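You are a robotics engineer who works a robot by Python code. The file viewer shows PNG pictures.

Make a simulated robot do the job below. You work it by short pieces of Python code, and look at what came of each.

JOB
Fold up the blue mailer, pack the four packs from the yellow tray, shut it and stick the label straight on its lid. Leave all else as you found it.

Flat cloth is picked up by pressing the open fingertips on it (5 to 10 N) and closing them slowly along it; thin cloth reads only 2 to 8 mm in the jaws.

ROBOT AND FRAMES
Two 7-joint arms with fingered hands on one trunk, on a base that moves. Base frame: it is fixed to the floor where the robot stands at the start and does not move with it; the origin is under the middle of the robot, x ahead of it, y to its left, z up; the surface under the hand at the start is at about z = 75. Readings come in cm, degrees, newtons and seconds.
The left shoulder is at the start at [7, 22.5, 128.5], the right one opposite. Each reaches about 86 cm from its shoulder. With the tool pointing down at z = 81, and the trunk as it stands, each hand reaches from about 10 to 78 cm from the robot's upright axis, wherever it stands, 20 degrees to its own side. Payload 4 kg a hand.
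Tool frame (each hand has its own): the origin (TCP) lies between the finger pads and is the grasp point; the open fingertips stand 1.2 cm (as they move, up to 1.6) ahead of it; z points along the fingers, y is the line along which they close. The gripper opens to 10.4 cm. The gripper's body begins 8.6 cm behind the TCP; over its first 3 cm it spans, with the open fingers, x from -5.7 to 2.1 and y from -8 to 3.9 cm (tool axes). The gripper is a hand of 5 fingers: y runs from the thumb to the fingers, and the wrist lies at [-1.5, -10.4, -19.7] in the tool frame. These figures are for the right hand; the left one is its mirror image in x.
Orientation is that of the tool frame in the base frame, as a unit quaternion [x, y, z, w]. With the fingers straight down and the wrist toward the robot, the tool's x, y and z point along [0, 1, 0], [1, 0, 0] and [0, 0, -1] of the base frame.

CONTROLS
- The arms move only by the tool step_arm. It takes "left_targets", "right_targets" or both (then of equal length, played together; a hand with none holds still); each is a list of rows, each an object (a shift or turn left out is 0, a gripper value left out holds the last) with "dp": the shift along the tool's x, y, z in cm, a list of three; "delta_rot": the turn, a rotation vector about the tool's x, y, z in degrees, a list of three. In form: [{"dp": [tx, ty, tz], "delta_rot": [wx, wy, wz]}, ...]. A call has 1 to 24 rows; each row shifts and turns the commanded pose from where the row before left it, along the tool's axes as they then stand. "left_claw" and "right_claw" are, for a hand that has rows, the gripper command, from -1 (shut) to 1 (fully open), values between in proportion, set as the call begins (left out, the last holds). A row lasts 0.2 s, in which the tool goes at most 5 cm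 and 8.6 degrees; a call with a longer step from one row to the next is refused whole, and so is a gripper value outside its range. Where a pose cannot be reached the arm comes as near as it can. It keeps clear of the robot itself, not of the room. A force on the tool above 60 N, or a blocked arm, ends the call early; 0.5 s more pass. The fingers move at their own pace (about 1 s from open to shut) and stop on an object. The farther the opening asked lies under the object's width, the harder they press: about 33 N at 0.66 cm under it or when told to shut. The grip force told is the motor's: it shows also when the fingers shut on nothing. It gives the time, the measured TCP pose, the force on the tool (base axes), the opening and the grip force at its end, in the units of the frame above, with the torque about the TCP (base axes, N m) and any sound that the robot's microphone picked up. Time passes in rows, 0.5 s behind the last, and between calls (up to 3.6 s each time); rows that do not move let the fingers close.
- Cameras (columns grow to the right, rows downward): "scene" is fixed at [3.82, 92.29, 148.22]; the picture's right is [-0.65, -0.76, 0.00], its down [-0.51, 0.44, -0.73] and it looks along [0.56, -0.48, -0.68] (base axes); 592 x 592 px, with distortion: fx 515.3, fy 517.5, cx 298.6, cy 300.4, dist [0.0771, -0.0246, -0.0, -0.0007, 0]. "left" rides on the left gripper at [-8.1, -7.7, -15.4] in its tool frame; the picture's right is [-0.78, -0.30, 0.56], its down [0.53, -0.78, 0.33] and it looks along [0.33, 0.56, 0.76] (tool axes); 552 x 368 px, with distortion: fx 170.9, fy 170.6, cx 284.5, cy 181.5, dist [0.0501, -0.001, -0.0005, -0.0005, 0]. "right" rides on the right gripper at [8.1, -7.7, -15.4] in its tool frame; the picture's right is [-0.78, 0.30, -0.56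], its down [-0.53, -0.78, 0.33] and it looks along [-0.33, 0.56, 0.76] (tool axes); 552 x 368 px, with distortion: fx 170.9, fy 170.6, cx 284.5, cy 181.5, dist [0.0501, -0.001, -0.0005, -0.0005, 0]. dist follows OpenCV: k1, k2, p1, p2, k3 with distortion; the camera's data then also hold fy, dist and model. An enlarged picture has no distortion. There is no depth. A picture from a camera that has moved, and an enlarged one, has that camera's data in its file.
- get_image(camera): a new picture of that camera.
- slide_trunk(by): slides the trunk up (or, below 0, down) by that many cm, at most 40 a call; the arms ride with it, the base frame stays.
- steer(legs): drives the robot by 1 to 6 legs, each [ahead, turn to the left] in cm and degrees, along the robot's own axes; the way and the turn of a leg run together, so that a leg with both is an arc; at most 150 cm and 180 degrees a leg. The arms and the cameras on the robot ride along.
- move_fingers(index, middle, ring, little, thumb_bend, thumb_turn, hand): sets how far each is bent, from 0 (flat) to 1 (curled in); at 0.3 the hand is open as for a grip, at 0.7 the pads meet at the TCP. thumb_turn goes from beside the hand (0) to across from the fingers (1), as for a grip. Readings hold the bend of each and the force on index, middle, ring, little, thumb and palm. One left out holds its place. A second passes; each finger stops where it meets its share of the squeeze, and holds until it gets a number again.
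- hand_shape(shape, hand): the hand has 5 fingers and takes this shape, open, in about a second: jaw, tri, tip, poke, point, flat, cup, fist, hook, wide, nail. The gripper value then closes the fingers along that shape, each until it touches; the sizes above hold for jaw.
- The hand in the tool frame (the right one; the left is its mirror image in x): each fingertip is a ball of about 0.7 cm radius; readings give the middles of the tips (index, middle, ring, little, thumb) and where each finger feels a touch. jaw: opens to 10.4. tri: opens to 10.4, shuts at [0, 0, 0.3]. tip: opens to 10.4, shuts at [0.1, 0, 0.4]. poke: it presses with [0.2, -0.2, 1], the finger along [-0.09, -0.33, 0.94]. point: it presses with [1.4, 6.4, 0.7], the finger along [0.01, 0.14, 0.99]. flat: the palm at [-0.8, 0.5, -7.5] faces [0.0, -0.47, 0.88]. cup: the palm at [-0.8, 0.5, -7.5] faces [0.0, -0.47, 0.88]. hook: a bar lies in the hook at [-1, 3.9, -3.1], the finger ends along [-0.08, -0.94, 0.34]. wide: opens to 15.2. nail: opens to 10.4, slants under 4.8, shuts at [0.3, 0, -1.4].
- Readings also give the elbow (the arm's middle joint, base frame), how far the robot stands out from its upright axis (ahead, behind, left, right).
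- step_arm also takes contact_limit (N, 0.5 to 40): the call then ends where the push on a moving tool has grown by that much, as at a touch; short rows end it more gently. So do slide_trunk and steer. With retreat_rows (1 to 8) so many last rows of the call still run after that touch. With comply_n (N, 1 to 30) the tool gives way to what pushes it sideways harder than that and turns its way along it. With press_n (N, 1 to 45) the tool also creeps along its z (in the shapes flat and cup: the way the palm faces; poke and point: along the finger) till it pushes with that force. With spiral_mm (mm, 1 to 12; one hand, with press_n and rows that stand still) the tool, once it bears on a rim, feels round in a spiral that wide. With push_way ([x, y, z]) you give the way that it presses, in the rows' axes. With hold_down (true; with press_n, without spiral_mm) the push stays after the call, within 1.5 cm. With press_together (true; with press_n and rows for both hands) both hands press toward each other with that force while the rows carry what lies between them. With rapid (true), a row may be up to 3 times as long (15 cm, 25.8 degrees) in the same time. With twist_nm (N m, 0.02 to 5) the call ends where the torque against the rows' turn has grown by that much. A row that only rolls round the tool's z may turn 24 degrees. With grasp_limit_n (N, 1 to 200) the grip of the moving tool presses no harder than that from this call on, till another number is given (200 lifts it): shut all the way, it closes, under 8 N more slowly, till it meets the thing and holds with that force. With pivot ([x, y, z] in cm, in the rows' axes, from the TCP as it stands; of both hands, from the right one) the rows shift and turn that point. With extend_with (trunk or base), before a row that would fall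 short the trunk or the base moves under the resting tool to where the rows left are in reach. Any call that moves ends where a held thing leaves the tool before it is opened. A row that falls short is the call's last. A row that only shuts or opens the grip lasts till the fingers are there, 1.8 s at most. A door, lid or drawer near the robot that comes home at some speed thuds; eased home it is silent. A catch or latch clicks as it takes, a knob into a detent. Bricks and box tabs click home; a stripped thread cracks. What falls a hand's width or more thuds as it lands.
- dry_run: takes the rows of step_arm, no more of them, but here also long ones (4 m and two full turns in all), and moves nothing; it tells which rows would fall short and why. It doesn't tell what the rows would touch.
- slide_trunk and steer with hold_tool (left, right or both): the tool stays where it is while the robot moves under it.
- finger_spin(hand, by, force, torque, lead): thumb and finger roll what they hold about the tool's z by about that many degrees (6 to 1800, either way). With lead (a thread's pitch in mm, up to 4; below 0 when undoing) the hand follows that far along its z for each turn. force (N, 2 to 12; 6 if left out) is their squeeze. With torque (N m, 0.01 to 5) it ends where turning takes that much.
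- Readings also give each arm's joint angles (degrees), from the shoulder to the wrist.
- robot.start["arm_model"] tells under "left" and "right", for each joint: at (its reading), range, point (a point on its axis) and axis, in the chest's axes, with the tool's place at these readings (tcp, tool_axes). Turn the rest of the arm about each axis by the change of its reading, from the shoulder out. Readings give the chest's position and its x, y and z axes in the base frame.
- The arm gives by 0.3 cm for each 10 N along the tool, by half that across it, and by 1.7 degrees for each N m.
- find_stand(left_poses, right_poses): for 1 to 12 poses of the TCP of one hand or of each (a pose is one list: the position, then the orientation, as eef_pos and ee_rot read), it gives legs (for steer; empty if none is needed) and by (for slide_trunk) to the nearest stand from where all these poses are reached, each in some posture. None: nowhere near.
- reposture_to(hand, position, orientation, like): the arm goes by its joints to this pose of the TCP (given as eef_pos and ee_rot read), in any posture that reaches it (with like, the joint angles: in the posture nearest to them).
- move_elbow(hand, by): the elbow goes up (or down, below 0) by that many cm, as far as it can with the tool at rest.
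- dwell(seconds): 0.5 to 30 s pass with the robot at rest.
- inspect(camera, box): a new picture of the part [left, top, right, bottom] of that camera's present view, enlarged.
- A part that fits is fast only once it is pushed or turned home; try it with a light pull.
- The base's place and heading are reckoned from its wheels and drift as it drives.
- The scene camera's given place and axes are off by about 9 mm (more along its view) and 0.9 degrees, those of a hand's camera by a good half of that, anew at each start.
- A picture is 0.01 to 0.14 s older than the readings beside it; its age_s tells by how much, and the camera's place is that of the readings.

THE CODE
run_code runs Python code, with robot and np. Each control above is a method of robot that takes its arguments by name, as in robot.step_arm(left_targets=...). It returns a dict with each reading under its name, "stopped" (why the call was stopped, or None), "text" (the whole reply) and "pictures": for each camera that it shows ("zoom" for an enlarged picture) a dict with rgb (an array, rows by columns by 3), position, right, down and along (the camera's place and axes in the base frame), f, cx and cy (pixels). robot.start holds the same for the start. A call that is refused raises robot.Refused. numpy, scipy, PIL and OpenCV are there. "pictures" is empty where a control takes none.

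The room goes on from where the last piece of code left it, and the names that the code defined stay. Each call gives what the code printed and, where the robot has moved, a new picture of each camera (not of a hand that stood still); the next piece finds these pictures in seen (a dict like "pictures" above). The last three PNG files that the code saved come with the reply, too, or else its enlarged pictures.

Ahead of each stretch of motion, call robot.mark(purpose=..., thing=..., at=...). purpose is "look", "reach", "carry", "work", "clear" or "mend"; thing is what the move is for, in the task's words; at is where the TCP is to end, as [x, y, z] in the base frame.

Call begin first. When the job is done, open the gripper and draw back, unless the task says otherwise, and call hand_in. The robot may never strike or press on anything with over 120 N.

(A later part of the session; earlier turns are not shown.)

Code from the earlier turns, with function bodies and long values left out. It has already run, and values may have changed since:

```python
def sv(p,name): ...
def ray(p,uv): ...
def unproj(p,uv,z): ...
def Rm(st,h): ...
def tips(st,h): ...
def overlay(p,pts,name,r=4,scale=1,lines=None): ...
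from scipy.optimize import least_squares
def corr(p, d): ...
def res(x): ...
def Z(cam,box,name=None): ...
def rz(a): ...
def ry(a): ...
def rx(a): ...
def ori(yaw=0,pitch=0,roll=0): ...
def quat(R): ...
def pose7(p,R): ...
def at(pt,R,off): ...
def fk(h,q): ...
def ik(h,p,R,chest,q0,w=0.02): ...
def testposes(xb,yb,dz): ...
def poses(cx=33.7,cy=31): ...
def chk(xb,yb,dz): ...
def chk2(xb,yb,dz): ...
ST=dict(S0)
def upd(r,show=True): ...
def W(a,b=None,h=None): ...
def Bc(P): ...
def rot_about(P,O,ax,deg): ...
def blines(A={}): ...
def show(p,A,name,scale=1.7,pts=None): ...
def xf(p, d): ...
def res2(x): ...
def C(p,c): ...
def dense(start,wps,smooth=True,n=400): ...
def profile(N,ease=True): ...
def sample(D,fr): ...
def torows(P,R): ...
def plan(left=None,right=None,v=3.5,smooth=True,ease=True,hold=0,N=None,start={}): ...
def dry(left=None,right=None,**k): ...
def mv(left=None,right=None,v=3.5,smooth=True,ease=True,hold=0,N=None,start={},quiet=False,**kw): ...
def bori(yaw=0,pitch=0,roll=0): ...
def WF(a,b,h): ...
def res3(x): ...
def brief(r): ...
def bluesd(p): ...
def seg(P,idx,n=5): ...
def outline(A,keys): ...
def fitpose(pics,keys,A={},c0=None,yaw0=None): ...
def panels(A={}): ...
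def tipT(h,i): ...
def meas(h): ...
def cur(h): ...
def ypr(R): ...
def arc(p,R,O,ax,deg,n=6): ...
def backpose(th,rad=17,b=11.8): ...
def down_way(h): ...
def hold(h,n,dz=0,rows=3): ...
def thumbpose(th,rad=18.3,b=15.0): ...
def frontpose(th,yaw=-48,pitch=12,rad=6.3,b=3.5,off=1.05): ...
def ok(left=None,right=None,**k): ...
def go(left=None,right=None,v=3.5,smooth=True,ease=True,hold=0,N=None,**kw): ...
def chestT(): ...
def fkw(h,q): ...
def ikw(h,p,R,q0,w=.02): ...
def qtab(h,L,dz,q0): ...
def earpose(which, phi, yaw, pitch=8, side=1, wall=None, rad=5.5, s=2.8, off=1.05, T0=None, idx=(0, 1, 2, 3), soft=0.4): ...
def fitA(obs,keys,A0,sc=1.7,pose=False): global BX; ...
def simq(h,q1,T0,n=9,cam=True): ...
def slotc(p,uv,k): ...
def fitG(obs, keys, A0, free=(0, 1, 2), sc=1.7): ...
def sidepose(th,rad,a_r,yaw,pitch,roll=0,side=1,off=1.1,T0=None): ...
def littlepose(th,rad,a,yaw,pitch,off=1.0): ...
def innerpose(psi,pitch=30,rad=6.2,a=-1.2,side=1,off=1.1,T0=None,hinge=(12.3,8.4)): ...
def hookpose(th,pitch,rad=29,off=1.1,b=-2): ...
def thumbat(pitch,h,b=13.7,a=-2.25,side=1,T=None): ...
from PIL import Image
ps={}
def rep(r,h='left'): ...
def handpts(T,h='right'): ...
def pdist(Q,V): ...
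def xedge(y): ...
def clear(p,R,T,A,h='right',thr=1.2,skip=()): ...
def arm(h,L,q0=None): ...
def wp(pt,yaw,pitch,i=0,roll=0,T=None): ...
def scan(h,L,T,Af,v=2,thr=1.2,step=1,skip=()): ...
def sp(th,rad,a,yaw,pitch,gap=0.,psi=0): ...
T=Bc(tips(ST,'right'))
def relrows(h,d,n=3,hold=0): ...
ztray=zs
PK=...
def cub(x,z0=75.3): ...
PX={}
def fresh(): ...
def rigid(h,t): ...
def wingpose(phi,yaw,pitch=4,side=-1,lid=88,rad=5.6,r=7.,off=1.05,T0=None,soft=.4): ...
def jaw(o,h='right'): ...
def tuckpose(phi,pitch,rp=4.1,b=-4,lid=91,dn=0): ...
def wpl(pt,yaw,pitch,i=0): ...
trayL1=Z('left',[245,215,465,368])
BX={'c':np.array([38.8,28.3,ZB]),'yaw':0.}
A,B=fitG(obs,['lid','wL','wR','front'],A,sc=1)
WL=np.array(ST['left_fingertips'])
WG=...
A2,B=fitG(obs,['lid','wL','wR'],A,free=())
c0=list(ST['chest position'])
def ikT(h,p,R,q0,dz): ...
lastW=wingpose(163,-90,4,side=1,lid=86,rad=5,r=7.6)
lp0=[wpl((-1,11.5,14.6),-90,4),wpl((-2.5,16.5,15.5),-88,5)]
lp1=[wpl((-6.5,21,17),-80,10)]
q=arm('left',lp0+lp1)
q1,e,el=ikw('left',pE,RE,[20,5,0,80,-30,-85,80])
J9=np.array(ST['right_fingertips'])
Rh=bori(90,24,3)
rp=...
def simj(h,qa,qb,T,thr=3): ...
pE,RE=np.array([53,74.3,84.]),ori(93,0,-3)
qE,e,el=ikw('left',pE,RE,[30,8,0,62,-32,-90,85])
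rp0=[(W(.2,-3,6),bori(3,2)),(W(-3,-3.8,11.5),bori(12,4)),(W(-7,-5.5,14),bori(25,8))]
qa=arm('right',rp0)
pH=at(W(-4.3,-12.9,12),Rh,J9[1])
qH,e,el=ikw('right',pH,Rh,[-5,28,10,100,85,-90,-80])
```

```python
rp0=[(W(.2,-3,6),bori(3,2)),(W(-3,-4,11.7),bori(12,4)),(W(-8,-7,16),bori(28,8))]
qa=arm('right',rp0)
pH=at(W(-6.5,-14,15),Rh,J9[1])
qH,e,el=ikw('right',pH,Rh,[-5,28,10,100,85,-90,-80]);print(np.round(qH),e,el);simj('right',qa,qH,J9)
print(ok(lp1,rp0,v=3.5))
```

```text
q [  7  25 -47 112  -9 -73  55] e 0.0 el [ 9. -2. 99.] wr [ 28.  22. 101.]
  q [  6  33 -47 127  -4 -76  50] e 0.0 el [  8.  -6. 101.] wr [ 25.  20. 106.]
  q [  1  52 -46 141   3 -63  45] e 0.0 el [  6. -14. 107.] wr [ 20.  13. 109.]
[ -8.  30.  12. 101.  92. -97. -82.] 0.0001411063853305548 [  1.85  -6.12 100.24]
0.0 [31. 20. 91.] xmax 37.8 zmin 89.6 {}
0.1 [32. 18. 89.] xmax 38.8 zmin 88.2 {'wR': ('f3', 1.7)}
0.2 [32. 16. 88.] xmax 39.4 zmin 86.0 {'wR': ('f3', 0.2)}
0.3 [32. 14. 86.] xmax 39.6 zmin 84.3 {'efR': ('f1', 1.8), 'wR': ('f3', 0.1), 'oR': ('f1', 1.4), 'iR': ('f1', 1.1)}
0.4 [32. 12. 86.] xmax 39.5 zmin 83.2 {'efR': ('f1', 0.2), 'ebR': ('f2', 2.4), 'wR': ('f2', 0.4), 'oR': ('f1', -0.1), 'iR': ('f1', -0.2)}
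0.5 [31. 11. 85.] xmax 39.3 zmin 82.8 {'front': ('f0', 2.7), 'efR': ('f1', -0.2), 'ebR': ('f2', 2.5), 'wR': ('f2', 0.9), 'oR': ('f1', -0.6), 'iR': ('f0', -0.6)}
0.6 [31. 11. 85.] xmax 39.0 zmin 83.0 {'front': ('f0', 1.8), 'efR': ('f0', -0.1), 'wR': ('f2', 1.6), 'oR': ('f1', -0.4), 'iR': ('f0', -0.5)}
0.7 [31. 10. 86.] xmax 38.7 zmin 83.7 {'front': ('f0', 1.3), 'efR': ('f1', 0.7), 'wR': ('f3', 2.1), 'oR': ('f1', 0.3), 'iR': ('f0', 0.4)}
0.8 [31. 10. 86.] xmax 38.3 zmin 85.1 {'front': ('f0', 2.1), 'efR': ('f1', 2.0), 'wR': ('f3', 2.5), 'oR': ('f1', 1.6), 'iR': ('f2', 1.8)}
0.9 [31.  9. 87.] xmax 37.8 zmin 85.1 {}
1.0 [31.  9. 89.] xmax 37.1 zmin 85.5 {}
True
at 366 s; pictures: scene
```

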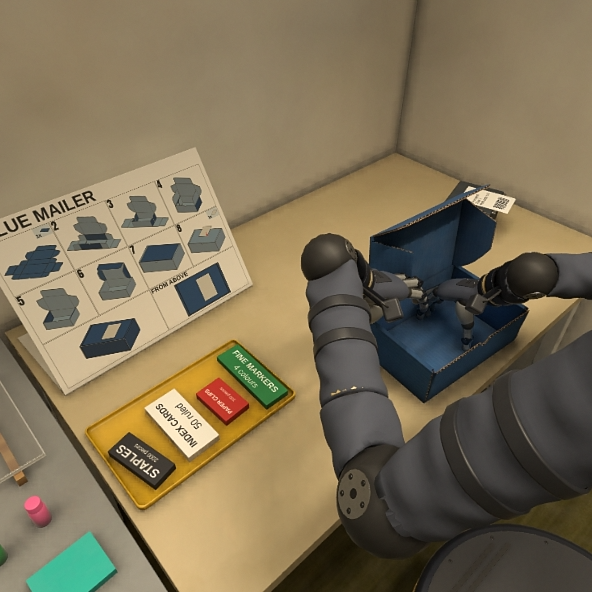

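```python
r=go(left=[lastW],N=2,ease=False,quiet=True)
robot.mark(purpose='clear',thing='blue mailer (left lid wing)',at=[float(v) for v in lp1[-1][0]])
r=go(left=lp0,v=3.5,ease=False,quiet=True)
rp0=[(W(.2,-3,6),bori(3,2)),(W(-3,-4.3,11.7),bori(12,4)),(W(-7.5,-9,13.5),bori(38,10))]
r=go(lp1,rp0,v=3.5);print(ST['right_joint angles'],ST['left_joint angles'])
zs=Z('scene',[330,160,582,420]);show(zs,A,'/tmp/zs.png')
zl=Z('left',[100,0,420,240]);show(zl,A,'/tmp/zl.png')
```

```text
l p [33.16, 56.04, 89.41] F [-1.0, 0.0, -0.1] M [0.01, 0.0, 0.03] w 15.12 ff [0.1, 0.1, 0.1, 0.0, 0.1, 0.1] el [3.53, 80.4, 106.4]
r p [31.43, 18.61, 89.06] F [0.0, 0.0, 0.6] M [0.03, -0.01, -0.01] w 8.89 ff [0.1, 0.0, 0.0, 0.1, 0.0, 0.0] el [6.0, -16.86, 110.63]
[-1.0, 59.4, -44.2, 135.4, 11.6, -46.1, 37.6] [0.2, 49.3, -14.3, 110.1, -90.2, 71.0, 114.0]
at 371 s; pictures: scene, right, left, zs.png, zl.png
```

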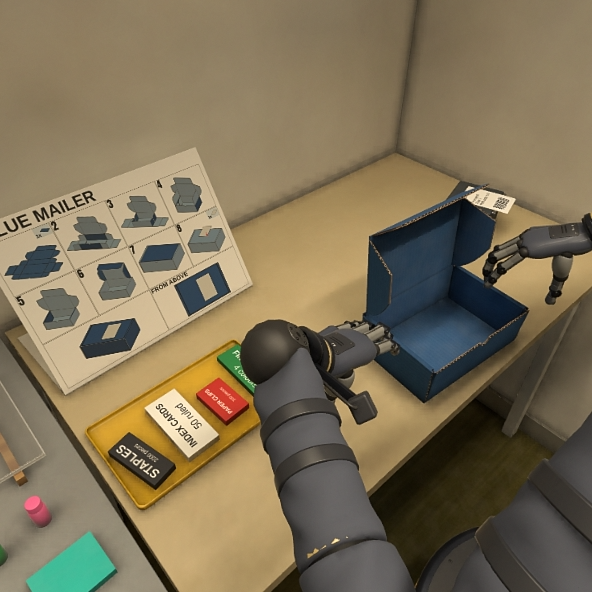

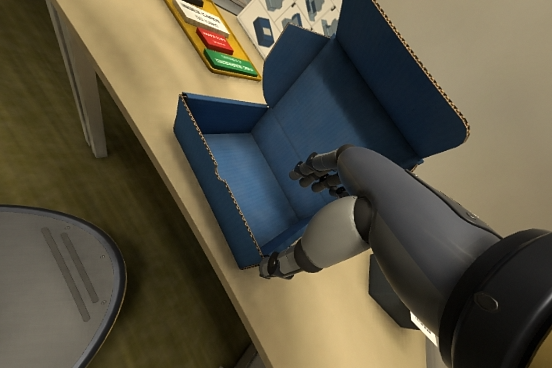

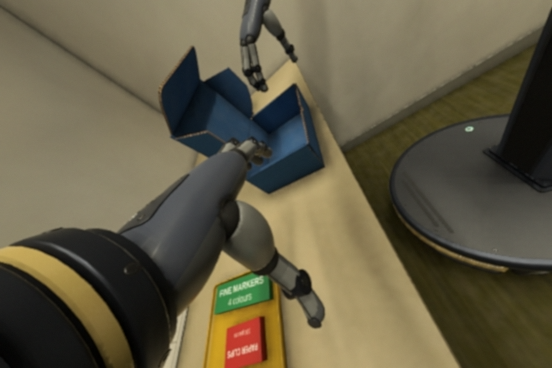

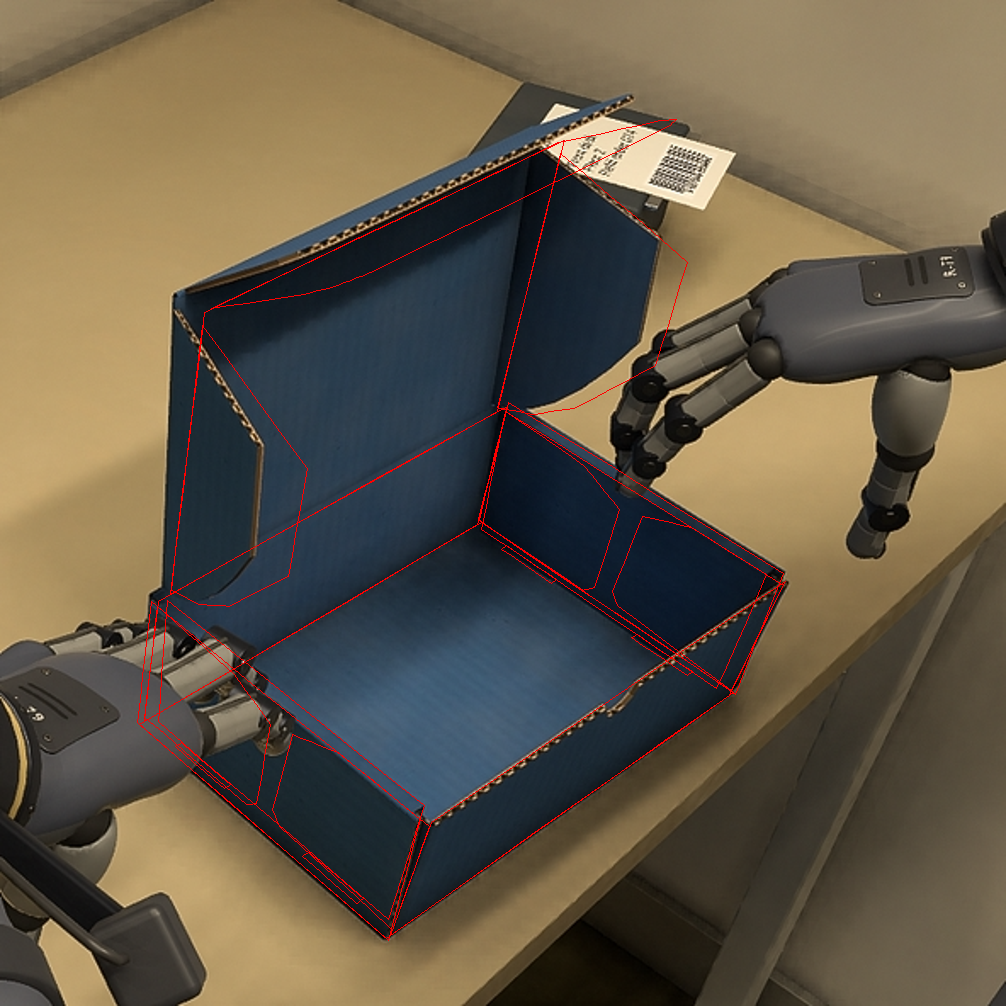

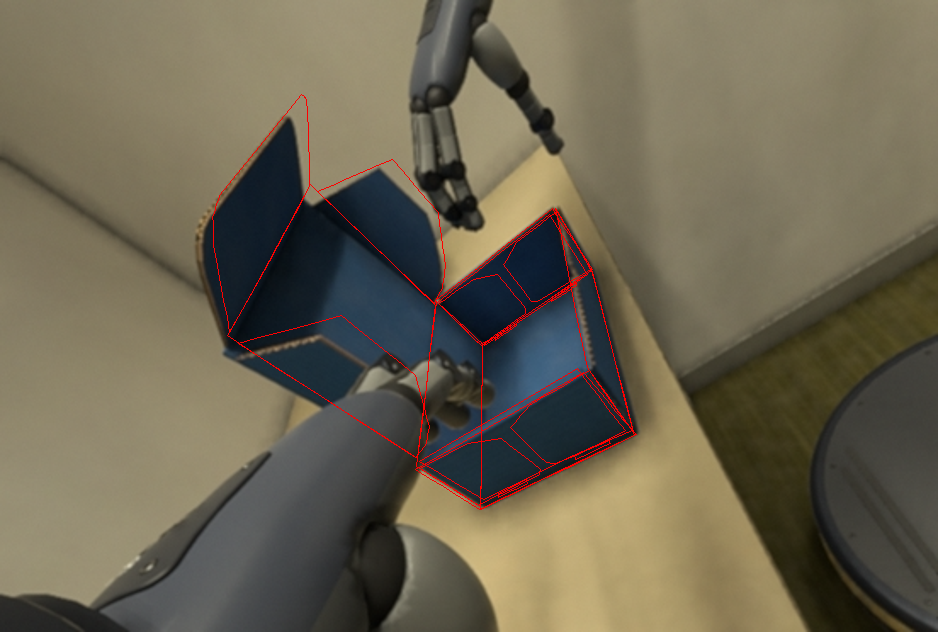

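```python
obs=[(zs,(176,295),'lid',2),(zs,(261,443),'wL',4),(zs,(255,555),'wL',3),(zs,(658,238),'wR',4),(zs,(641,341),'wR',3),(zl,(380,169),'wR',4),(zl,(322,338),'wL',4),(zl,(226,353),'lid',2),(zl,(303,201),'lid',3),(zs,(164,590),'back',2)]
A,B=fitG(obs,['back','lid','wL','wR'],A,free=())
trayR=Z('right',[160,0,270,85]);sv(trayR,'/tmp/tr.png')
trayL2=Z('left',[190,262,330,368]);sv(trayL2,'/tmp/tl.png')
zr=Z('right',[160,0,480,300]);show(zr,A,'/tmp/zr.png')
```

```text
{'back': 87.7, 'lid': -2.9, 'wL': 76.7, 'wR': 84.0} {'c': array([39.16, 27.03, 75.3 ]), 'yaw': np.float64(-2.339829934831671)} roll,pitch,z [0. 0. 0.] res [-0.8 -0.8  1.1  1.3  0.3  3.   2.1 -0.4 -0.5  3.2 -2.4 -2.2 -5.5 -2.5 -6.7 -1.  -1.6 -1.5 -6.4  4.3]
at 371 s; pictures: tr.png, tl.png, zr.png
```

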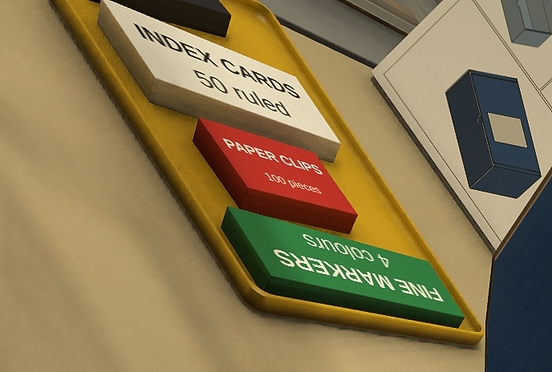

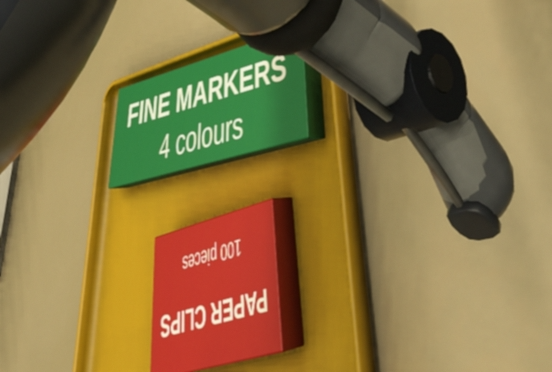

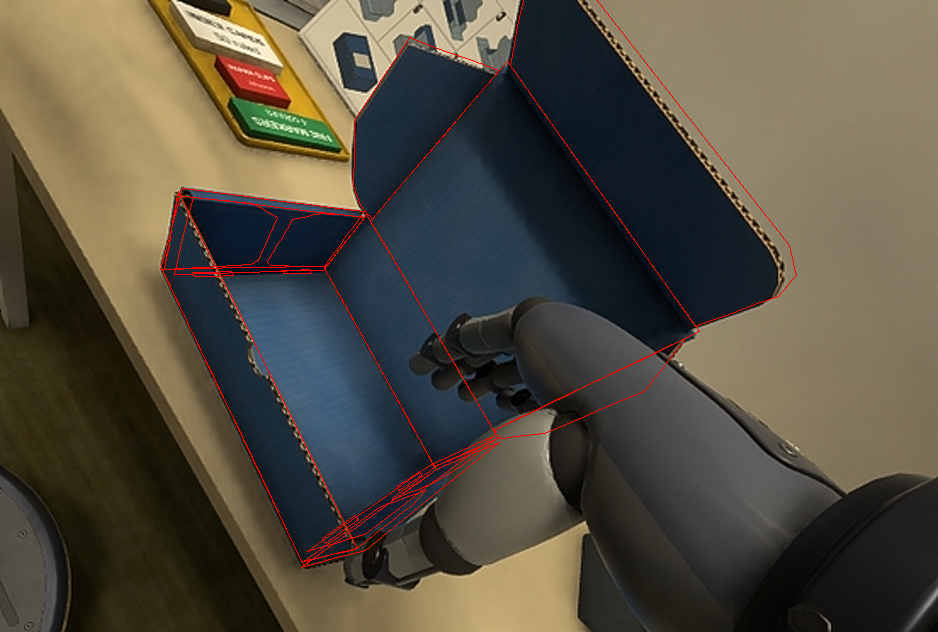

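```python
robot.mark(purpose='mend',thing='right elbow (swung high)',at=ST['right_eef_pos'])
upd(robot.move_elbow(hand='right',by=-14),False);print(ST['right_joint angles'],ST['right_elbow'])
J9=np.array(ST['right_fingertips']);Rh=bori(90,24,6)
rp=[(W(-7.5,-13.5,12.8),bori(65,16,2)),(at(W(-4.8,-12.6,11.6),bori(86,23,5),J9[1]),bori(86,23,5)),(at(W(-4.2,-12.3,9.7),Rh,J9[1]),Rh)]
scan('right',rp,J9,A,v=2.5);print(np.round(Bc(rp[-1][0]+J9@Rh.T),2))
pre=wingpose(80,-90,4,side=1,lid=85,rad=5.3,r=7.6,off=1.9)
lp=[wpl((-1.5,18,16),-86,6),pre];scan('left',lp,WL,A,v=2.5)
robot.mark(purpose='reach',thing='blue mailer (right wall top, to hold it; left lid wing)',at=[float(v) for v in rp[-1][0]])
r=go(lp,rp,v=3.2);print(ST['right_joint angles'],np.round(Bc(tips(ST,'right')),2))
zr=Z('right',[240,110,380,230]);show(zr,A,'/tmp/zr.png')
zs=Z('scene',[460,260,550,340]);sv(zs,'/tmp/zs.png')
zl=Z('left',[220,40,340,130]);sv(zl,'/tmp/zl.png')
```

```text
[-24.8, 10.0, -1.0, 135.5, 28.8, -68.1, -25.6] [-8.02, 4.75, 98.15]
15 / 15 [ -4.2 -12.3   9.7] {'efR': ('f1', 1.0), 'oR': ('f1', 0.6), 'iR': ('f1', 0.7)}
[[ -6.   -12.29   9.81]
 [ -4.2  -12.3    9.7 ]
 [ -2.49 -12.14   9.98]
 [ -0.94 -12.96  11.17]
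 [ -5.28 -21.86   5.62]]
6 / 7 [ 4.  14.9 15.9] {'wL': ('f0', 1.0)}
7 / 7 [ 4.7 14.3 16. ] {'wL': ('f0', 0.6)}
l p [43.76, 49.45, 89.26] F [0.2, -0.5, -0.8] M [0.0, 0.04, -0.04] w 15.12 ff [0.1, 0.1, 0.0, 0.1, 0.0, 0.0] el [17.23, 73.35, 104.79]
r p [33.14, 10.13, 83.37] F [-0.1, 0.2, -0.6] M [-0.04, -0.01, -0.03] w 8.89 ff [0.0, 0.0, 0.0, 0.0, 0.1, 0.1] el [5.55, -8.54, 101.38]
[-1.8, 35.6, -4.3, 88.0, 97.2, -86.7, -88.4] [[ -6.06 -12.31   9.87]
 [ -4.26 -12.32   9.75]
 [ -2.55 -12.15  10.02]
 [ -0.99 -12.97  11.19]
 [ -5.31 -21.87   5.65]]
at 376 s; pictures: scene, right, left, zr.png, zs.png, zl.png
```

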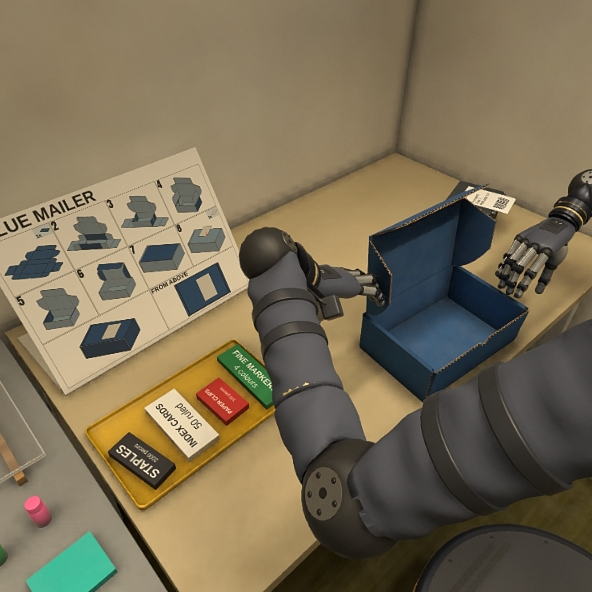

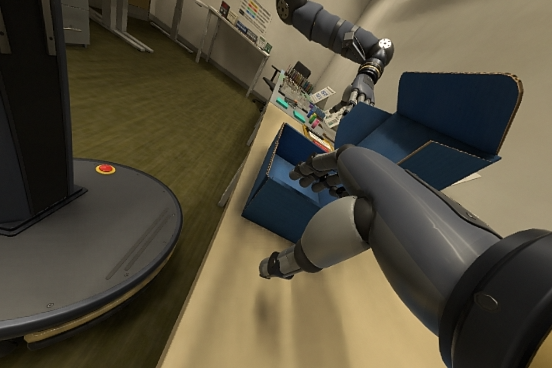

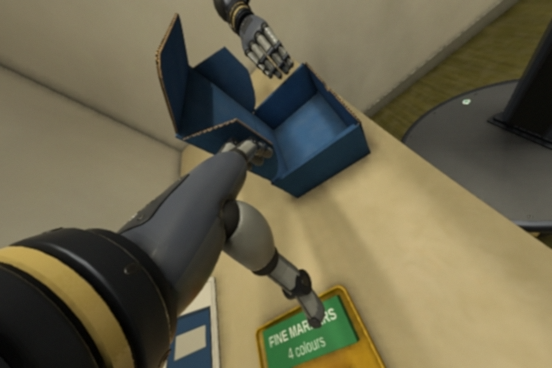

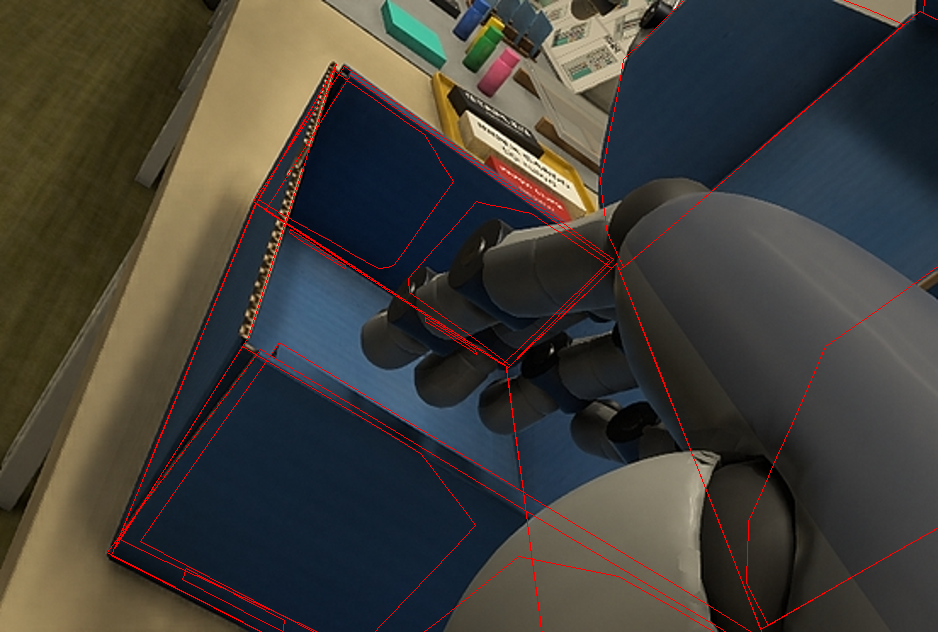

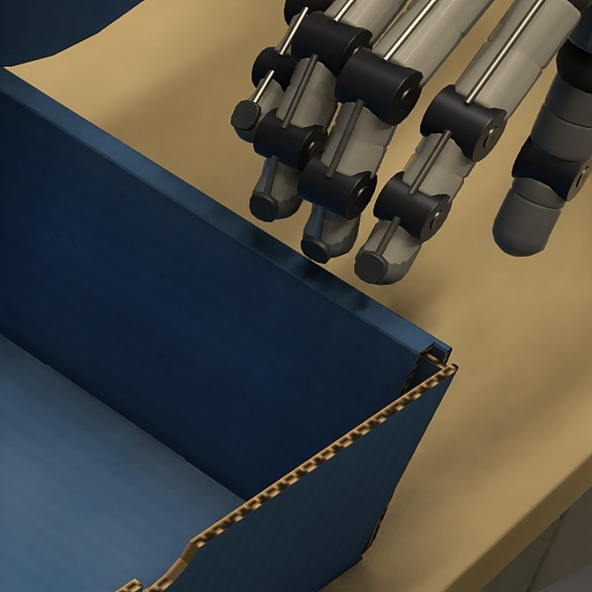

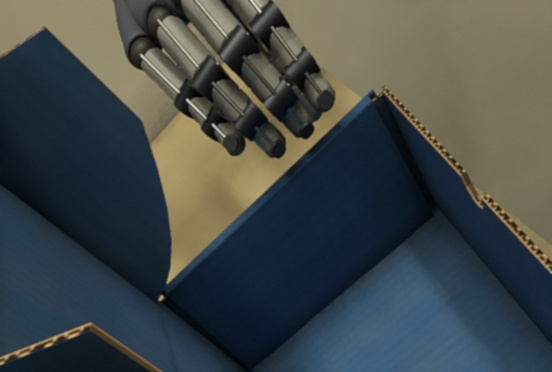

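```python
p,R=cur('right');ea,eb,ez=rz(BX['yaw']).T
robot.mark(purpose='work',thing='blue mailer (hold it by the right wall top)',at=[float(v) for v in p+[0,0,-1]])
r=mv(right=[(p-.1*eb+[0,0,-.6],R)],N=2,hold=6,press_n=22,push_way=down_way('right'),hold_down=True);rep(r,'right')
T=Bc(tips(ST,'right'));assert T[1,2]>8.5 and ST['right_ft_force'][2]>15
WG=[(f,wingpose(f,y,4,side=1,lid=l,rad=q,r=rr)) for f,y,l,q,rr in((100,-90,85,5.2,7.6),(120,-90,84,5.1,7.6),(140,-90,83,5,7.6),(159,-90,82,5,7.6))]
robot.mark(purpose='mend',thing='blue mailer (overbend the left lid wing farther)',at=[float(v) for v in WG[-1][1][0]])
r=go(left=[e for f,e in WG],v=1.6,hold=1);rep(r)
A2=dict(A,wL=155,lid=-6)
zs=Z('scene',[330,160,582,420]);show(zs,A2,'/tmp/zs.png')
zl=Z('left',[60,0,400,240]);show(zl,A2,'/tmp/zl.png')
zr=Z('right',[300,50,530,220]);show(zr,A2,'/tmp/zr.png')
```

```text
* left_mean force [-0.16, 0.09, 0.15]
  * right_mean force [-1.28, -1.84, 18.29]
  * right_still pressing with 22
  * right_touch [[0.69, 5.17, 0.78], [-1.02, 5.16, 0.74], [-2.75, 5.1, 0.38], None, None]
l p [43.46, 49.52, 89.44] F [-1.3, -0.5, -0.3] M [0.0, 0.01, -0.04] w 15.12 ff [0.0, 0.0, 0.0, 0.0, 0.0, 0.1] el [17.09, 73.14, 104.68]
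r p [33.33, 10.13, 81.74] F [-1.6, 0.7, 22.8] M [1.16, -0.25, 0.1] w 9.18 ff [6.9, 13.4, 2.7, 0.0, 0.0, 0.0] el [5.92, -7.66, 101.11]
['clock: 378.2']
bend [0.34, 0.33, 0.35, 0.37, 0.35, 0.98] tips [[-5.93, -12.08, 8.55], [-4.18, -11.95, 8.47], [-2.41, -12.22, 8.64], [-0.88, -13.08, 9.81], [-5.07, -21.76, 3.83]]
Traceback (most recent call last):
  File "code159", line 4, in <module>
    T=Bc(tips(ST,'right'));assert T[1,2]>8.5 and ST['right_ft_force'][2]>15
                                  ^^^^^^^^^^^^^^^^^^^^^^^^^^^^^^^^^^^^^^^^^
AssertionError
at 378 s; pictures: scene, right
```

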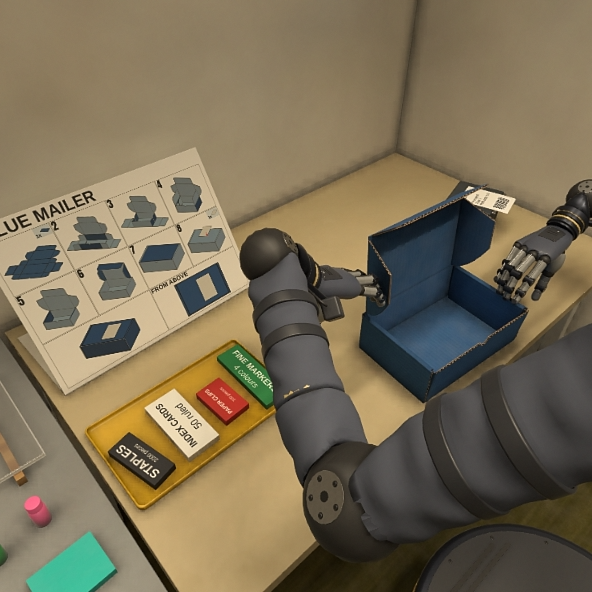

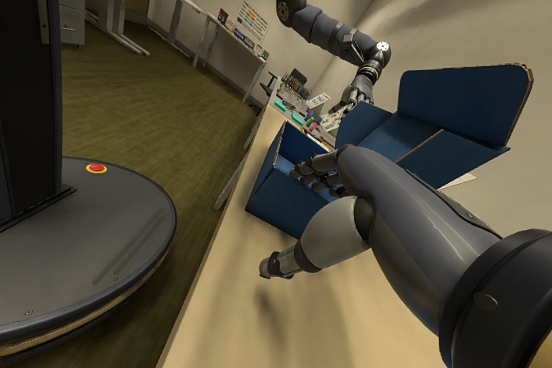

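```python
WG=[(f,wingpose(f,y,4,side=1,lid=l,rad=q,r=rr)) for f,y,l,q,rr in((100,-90,85,5.2,7.6),(120,-90,84,5.1,7.6),(140,-90,83,5,7.6),(159,-90,82,5,7.6))]
robot.mark(purpose='mend',thing='blue mailer (overbend the left lid wing farther)',at=[float(v) for v in WG[-1][1][0]])
r=go(left=[e for f,e in WG],v=1.6,hold=1);rep(r)
A2=dict(A,wL=155,lid=-6)
zs=Z('scene',[330,160,582,420]);show(zs,A2,'/tmp/zs.png')
zl=Z('left',[60,0,400,240]);show(zl,A2,'/tmp/zl.png')
zr=Z('right',[300,50,530,220]);show(zr,A2,'/tmp/zr.png')
```

```text
* left_touch [None, None, None, [5.04, 8.41, -3.61], None]
  * right_still pressing with 22
  * right_touch [[0.55, 4.88, 0.83], [-1.17, 5.01, 0.69], [-2.81, 4.93, 0.48], None, None]
l p [41.76, 41.63, 87.17] F [-0.3, 1.5, -0.1] M [-0.07, -0.03, -0.02] w 15.11 ff [0.0, 0.0, 0.0, 1.5, 0.1, 0.0] el [17.67, 69.02, 102.43]
r p [33.38, 10.17, 81.8] F [-1.0, 0.1, 22.7] M [1.06, -0.2, 0.07] w 9.02 ff [5.9, 15.2, 1.4, 0.0, 0.1, 0.0] el [5.62, -7.6, 101.27]
['clock: 380.5']
bend [0.14, 0.16, 0.13, 0.0, 0.0, 1.0] tips [[1.34, 6.68, 13.91], [3.12, 6.39, 13.76], [4.65, 6.43, 14.14], [6.61, 7.18, 16.2], [1.99, 23.21, 12.71]]
at 380 s; pictures: scene, left, zs.png, zl.png, zr.png
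```

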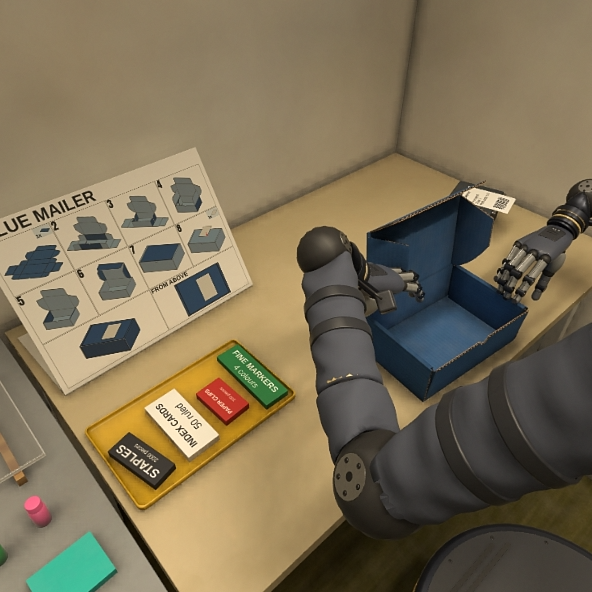

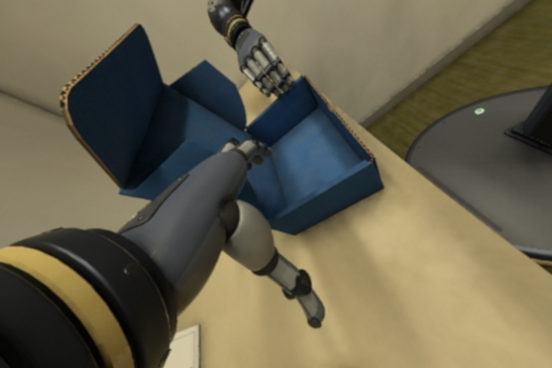

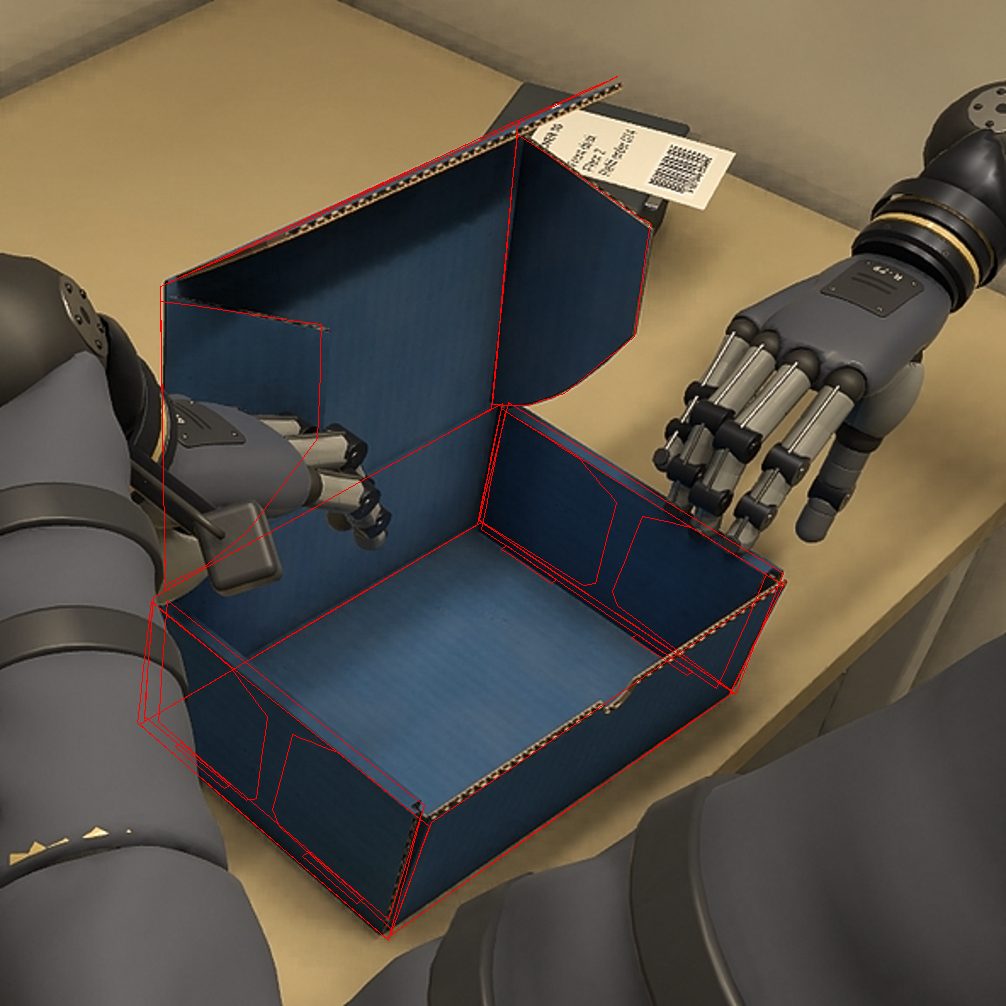

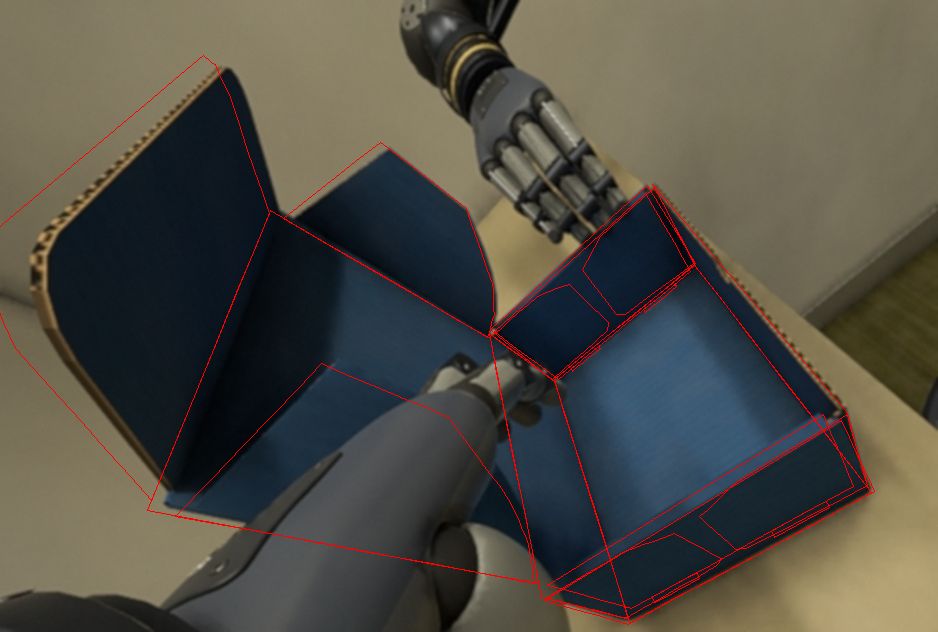

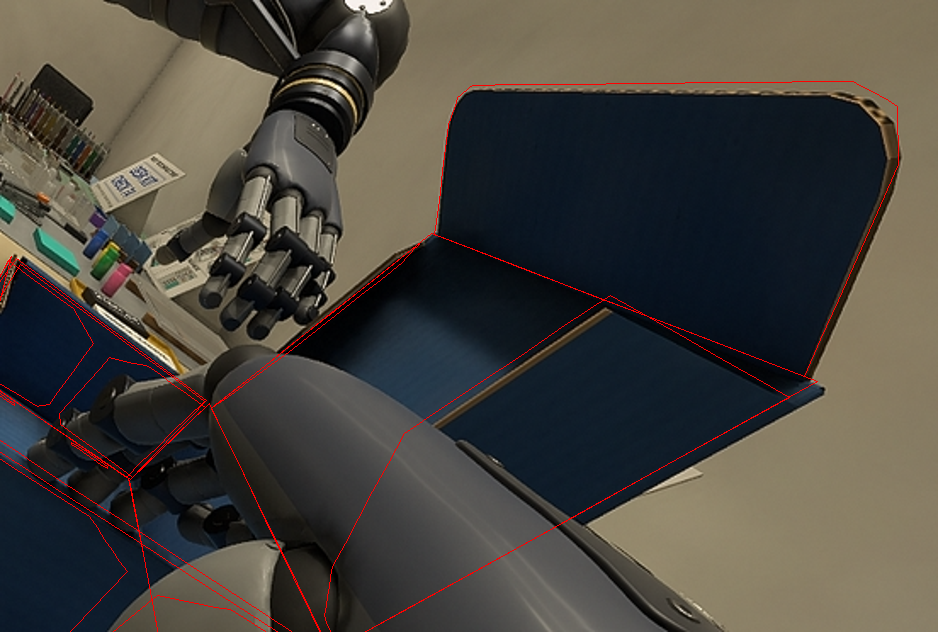

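```python
OB={k:[(ztray,'t',i,uv) for i,uv in enumerate(t)]+[(ztray,'b',i,uv) for i,uv in b.items()] for k,(t,b) in PK.items()}
OB['markers']+=[(trayR,'t',3,(228,207)),(trayR,'t',2,(272,272)),(trayR,'t',1,(464,313)),(trayR,'t',0,(431,260)),(trayR,'b',2,(264,293)),(trayR,'b',1,(457,327)),(trayL2,'t',1,(120,88)),(trayL2,'t',0,(109,187)),(trayL2,'t',3,(310,140)),(trayL2,'b',3,(324,138)),(trayL1,'t',2,(204,33)),(trayL1,'t',3,(257,96)),(trayL1,'t',0,(86,245))]
OB['clips']+=[(trayR,'t',3,(199,117)),(trayR,'t',0,(323,161)),(trayR,'t',1,(358,213)),(trayR,'t',2,(247,188)),(trayR,'b',2,(238,208)),(trayR,'b',1,(350,234)),(trayL2,'t',1,(155,235)),(trayL2,'t',2,(273,197)),(trayL2,'t',3,(282,353)),(trayL2,'b',2,(292,197)),(trayL2,'b',3,(303,346)),(trayL1,'t',2,(249,153)),(trayL1,'t',3,(325,243)),(trayL1,'t',0,(210,351))]
OB['cards']+=[(trayR,'t',0,(304,85)),(trayR,'t',1,(341,145)),(trayR,'t',2,(155,74)),(trayR,'b',2,(148,97)),(trayR,'b',1,(335,162)),(trayL1,'t',2,(387,281))]
def fitpack(k,z0=None,ob=None):
    ob=OB[k] if ob is None else ob
    def f(x):
        T,Bt=cub(x[:6],x[6] if z0 is None else z0);r=[]
        for p,w,i,uv in ob:
            X=(T if w=='t' else Bt)[i];d=ray(p,uv)[0];r+=list(np.cross(X-np.array(p['position']),d))
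        return np.array(r)
    s=least_squares(f,list(PX[k])+([75.3] if z0 is None else []));print(k,np.round(s.x,2),'max',np.round(np.abs(s.fun).max(),2));return s.x
for k in('markers','clips','cards'): fitpack(k)
```

```text
markers [54.4  59.67  2.44 14.45  4.7   1.03 75.75] max 0.5
clips [53.   66.61  5.74  8.22  4.87  1.21 75.53] max 0.56
cards [53.66 74.31  4.11 12.99  5.69  1.16 75.68] max 0.44
at 380 s; pictures: none, as the robot has not moved
```

```python
PX['markers']=np.array([54.45,59.67,2.5,14.45,4.7,1.25]);PX['clips']=np.array([53.05,66.62,5.8,8.2,4.88,1.25]);PX['cards']=np.array([53.68,74.31,4.2,12.95,5.7,1.25]);PX['staples']=np.array([51.6,82.25,16.6,10.1,4.18,1.25])
lp=[wpl((0,11.5,14.6),-90,4),wpl((-2,16.5,15.5),-88,5),wpl((-6.5,21,17),-80,10)]
robot.mark(purpose='clear',thing='blue mailer (left lid wing)',at=[float(v) for v in lp[-1][0]])
r=go(left=lp,v=3.5,left_claw=-.04,quiet=True)
A.update(wL=85,lid=-5)
zs=Z('scene',[330,160,582,420]);show(zs,A,'/tmp/zs.png')
pE,RE=np.array([53.8,74.3,82.5]),ori(94,0,-3)
qE,e,el=ikw('left',pE,RE,[30,8,0,62,-32,-90,85]);simj('left',np.array(ST['left_joint angles']),qE,jaw(7.3,'left'),5)
```

```text
0.0 [33. 56. 89.] xmax 38.6 zmin 87.6 {}
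0.1 [42. 54. 93.] xmax 47.4 zmin 90.2 {}
0.2 [50. 56. 98.] xmax 55.2 zmin 93.9 {}
0.3 [ 57.  60. 102.] xmax 61.3 zmin 97.4 {}
0.4 [ 62.  65. 105.] xmax 65.5 zmin 99.8 {}
0.5 [ 65.  72. 105.] xmax 68.0 zmin 100.1 {}
0.6 [ 66.  78. 103.] xmax 68.5 zmin 98.2 {}
0.7 [64. 82. 98.] xmax 67.0 zmin 94.2 {}
0.8 [62. 83. 92.] xmax 63.9 zmin 89.3 {}
0.9 [58. 80. 87.] xmax 63.0 zmin 84.6 {}
1.0 [54. 74. 82.] xmax 64.2 zmin 81.3 {}
at 382 s; pictures: scene, left, zs.png
```

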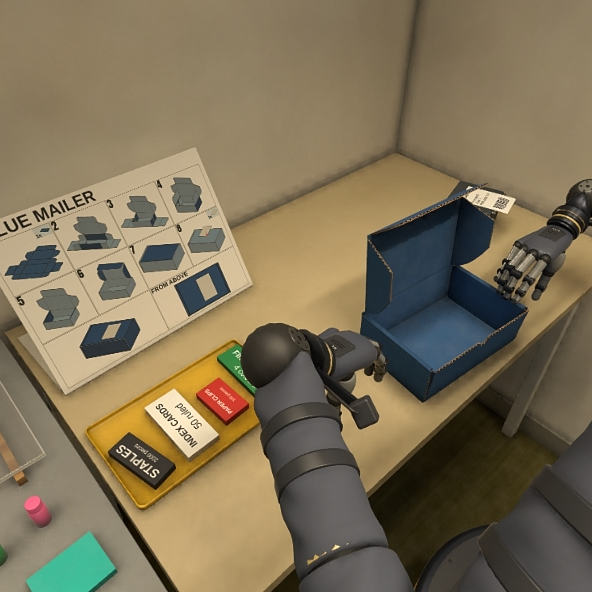

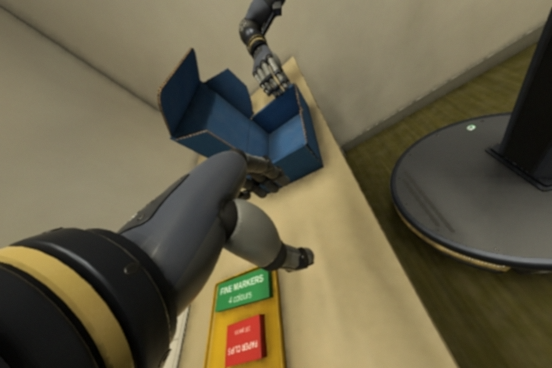

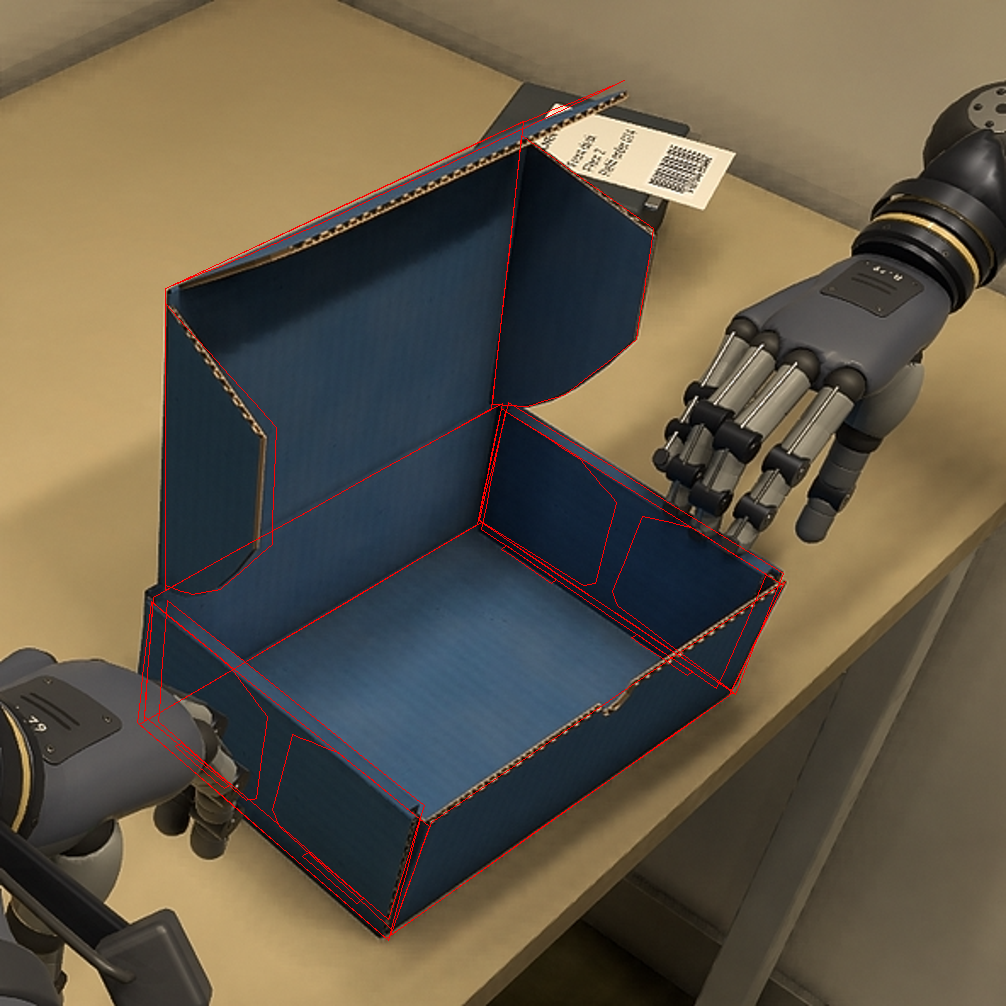

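```python
robot.mark(purpose='reach',thing='index cards',at=[53.8,74.3,76.7])
r=upd(robot.reposture_to(hand='left',position=[float(v) for v in pE],orientation=[float(v) for v in quat(RE)],like=[float(v) for v in qE]));print(ST['left_joint angles'],ST['left_fingertips'],ST['left_gripper_width'])
def packlines(ks,z0=75.55):
    L=[]
    for k in ks:
        T,Bt=cub(PX[k],z0);L+=[np.vstack([T,T[:1]])]+[np.array([T[i],Bt[i]]) for i in range(4)]
    return L
zl=Z('left',[130,110,430,350]);sv(zl,'/tmp/zl0.png');overlay(zl,tips(ST,'left'),'/tmp/zl.png',scale=1.7,lines=packlines(PX))
```

```text
* right_still pressing with 22
  * right_touch [[0.48, 4.99, 0.92], [-1.16, 5.04, 0.67], [-2.83, 5.02, 0.47], None, None]
l p [53.88, 74.35, 82.52] F [-0.7, 0.2, 0.0] M [-0.02, 0.02, 0.01] w 7.31 ff [0.0, 0.1, 0.0, 0.0, 0.1, 0.0] el [21.5, 59.62, 101.89]
r p [33.39, 10.18, 81.81] F [-0.9, 0.1, 22.8] M [1.11, -0.22, 0.06] w 9.16 ff [6.0, 16.3, 0.7, 0.1, 0.1, 0.1] el [5.86, -7.75, 101.1]
[31.9, 5.9, 3.0, 62.0, -33.4, -89.1, 87.0] [[-0.56, 4.38, 0.42], [1.11, 4.47, 0.44], [2.66, 4.39, -0.01], [4.16, 4.59, -1.39], [-0.1, -4.5, 0.36]] 7.31
at 387 s; pictures: scene, left, zl0.png, zl.png
```

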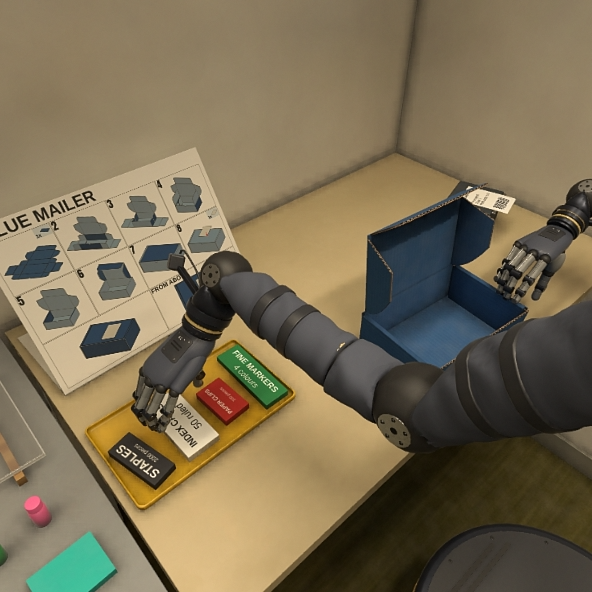

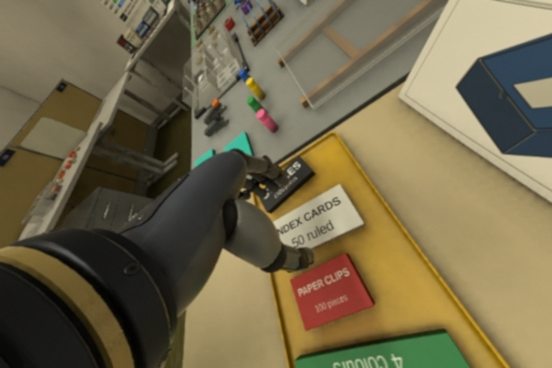

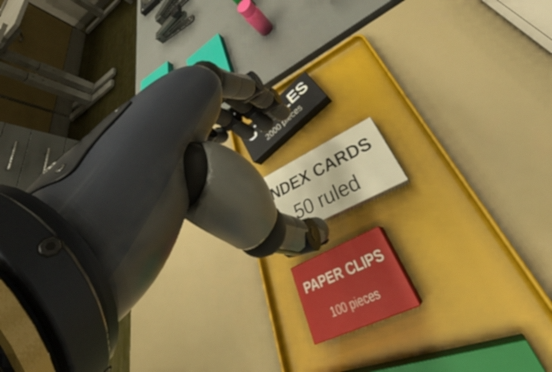

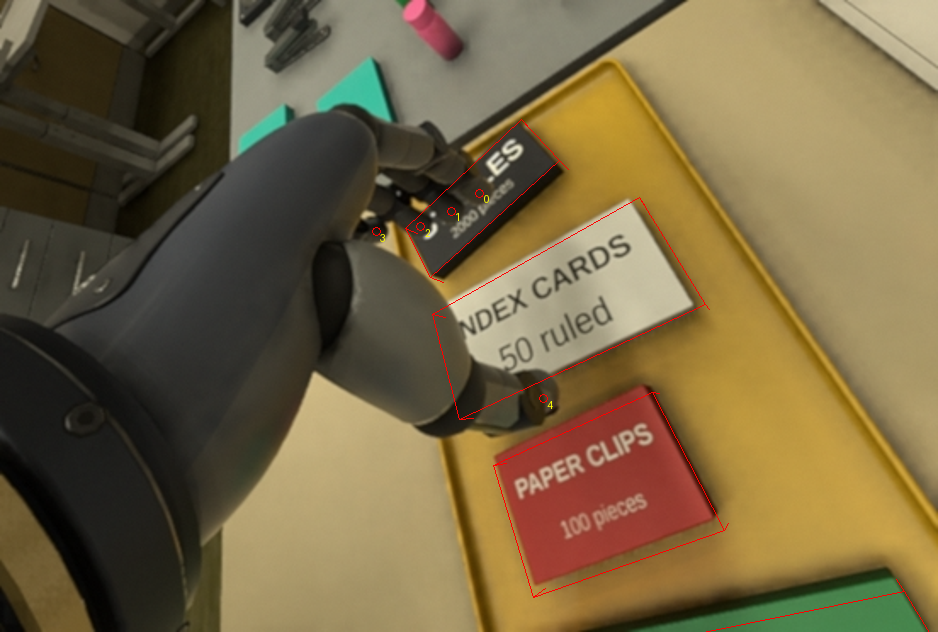

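```python
s=robot.get_image(camera='scene'); l=robot.get_image(camera='left')
Image.fromarray(s['pictures']['scene']['rgb']).resize((1184,1184),Image.BICUBIC).save('a.png')
Image.fromarray(l['pictures']['left']['rgb']).resize((1380,920),Image.BICUBIC).save('b.png')
print(ST['left_fingertips'],ST['left_bend'],tips(ST,'left'))
```

```text
[[-0.56, 4.38, 0.42], [1.11, 4.47, 0.44], [2.66, 4.39, -0.01], [4.16, 4.59, -1.39], [-0.1, -4.5, 0.36]] [0.42, 0.42, 0.42, 0.42, 0.42, 0.99] [[54.14 78.76 82.12]
 [52.47 78.73 82.01]
 [50.91 78.53 82.37]
 [49.32 78.62 83.66]
 [54.33 69.87 82.18]]
at 387 s; pictures: a.png, b.png
```

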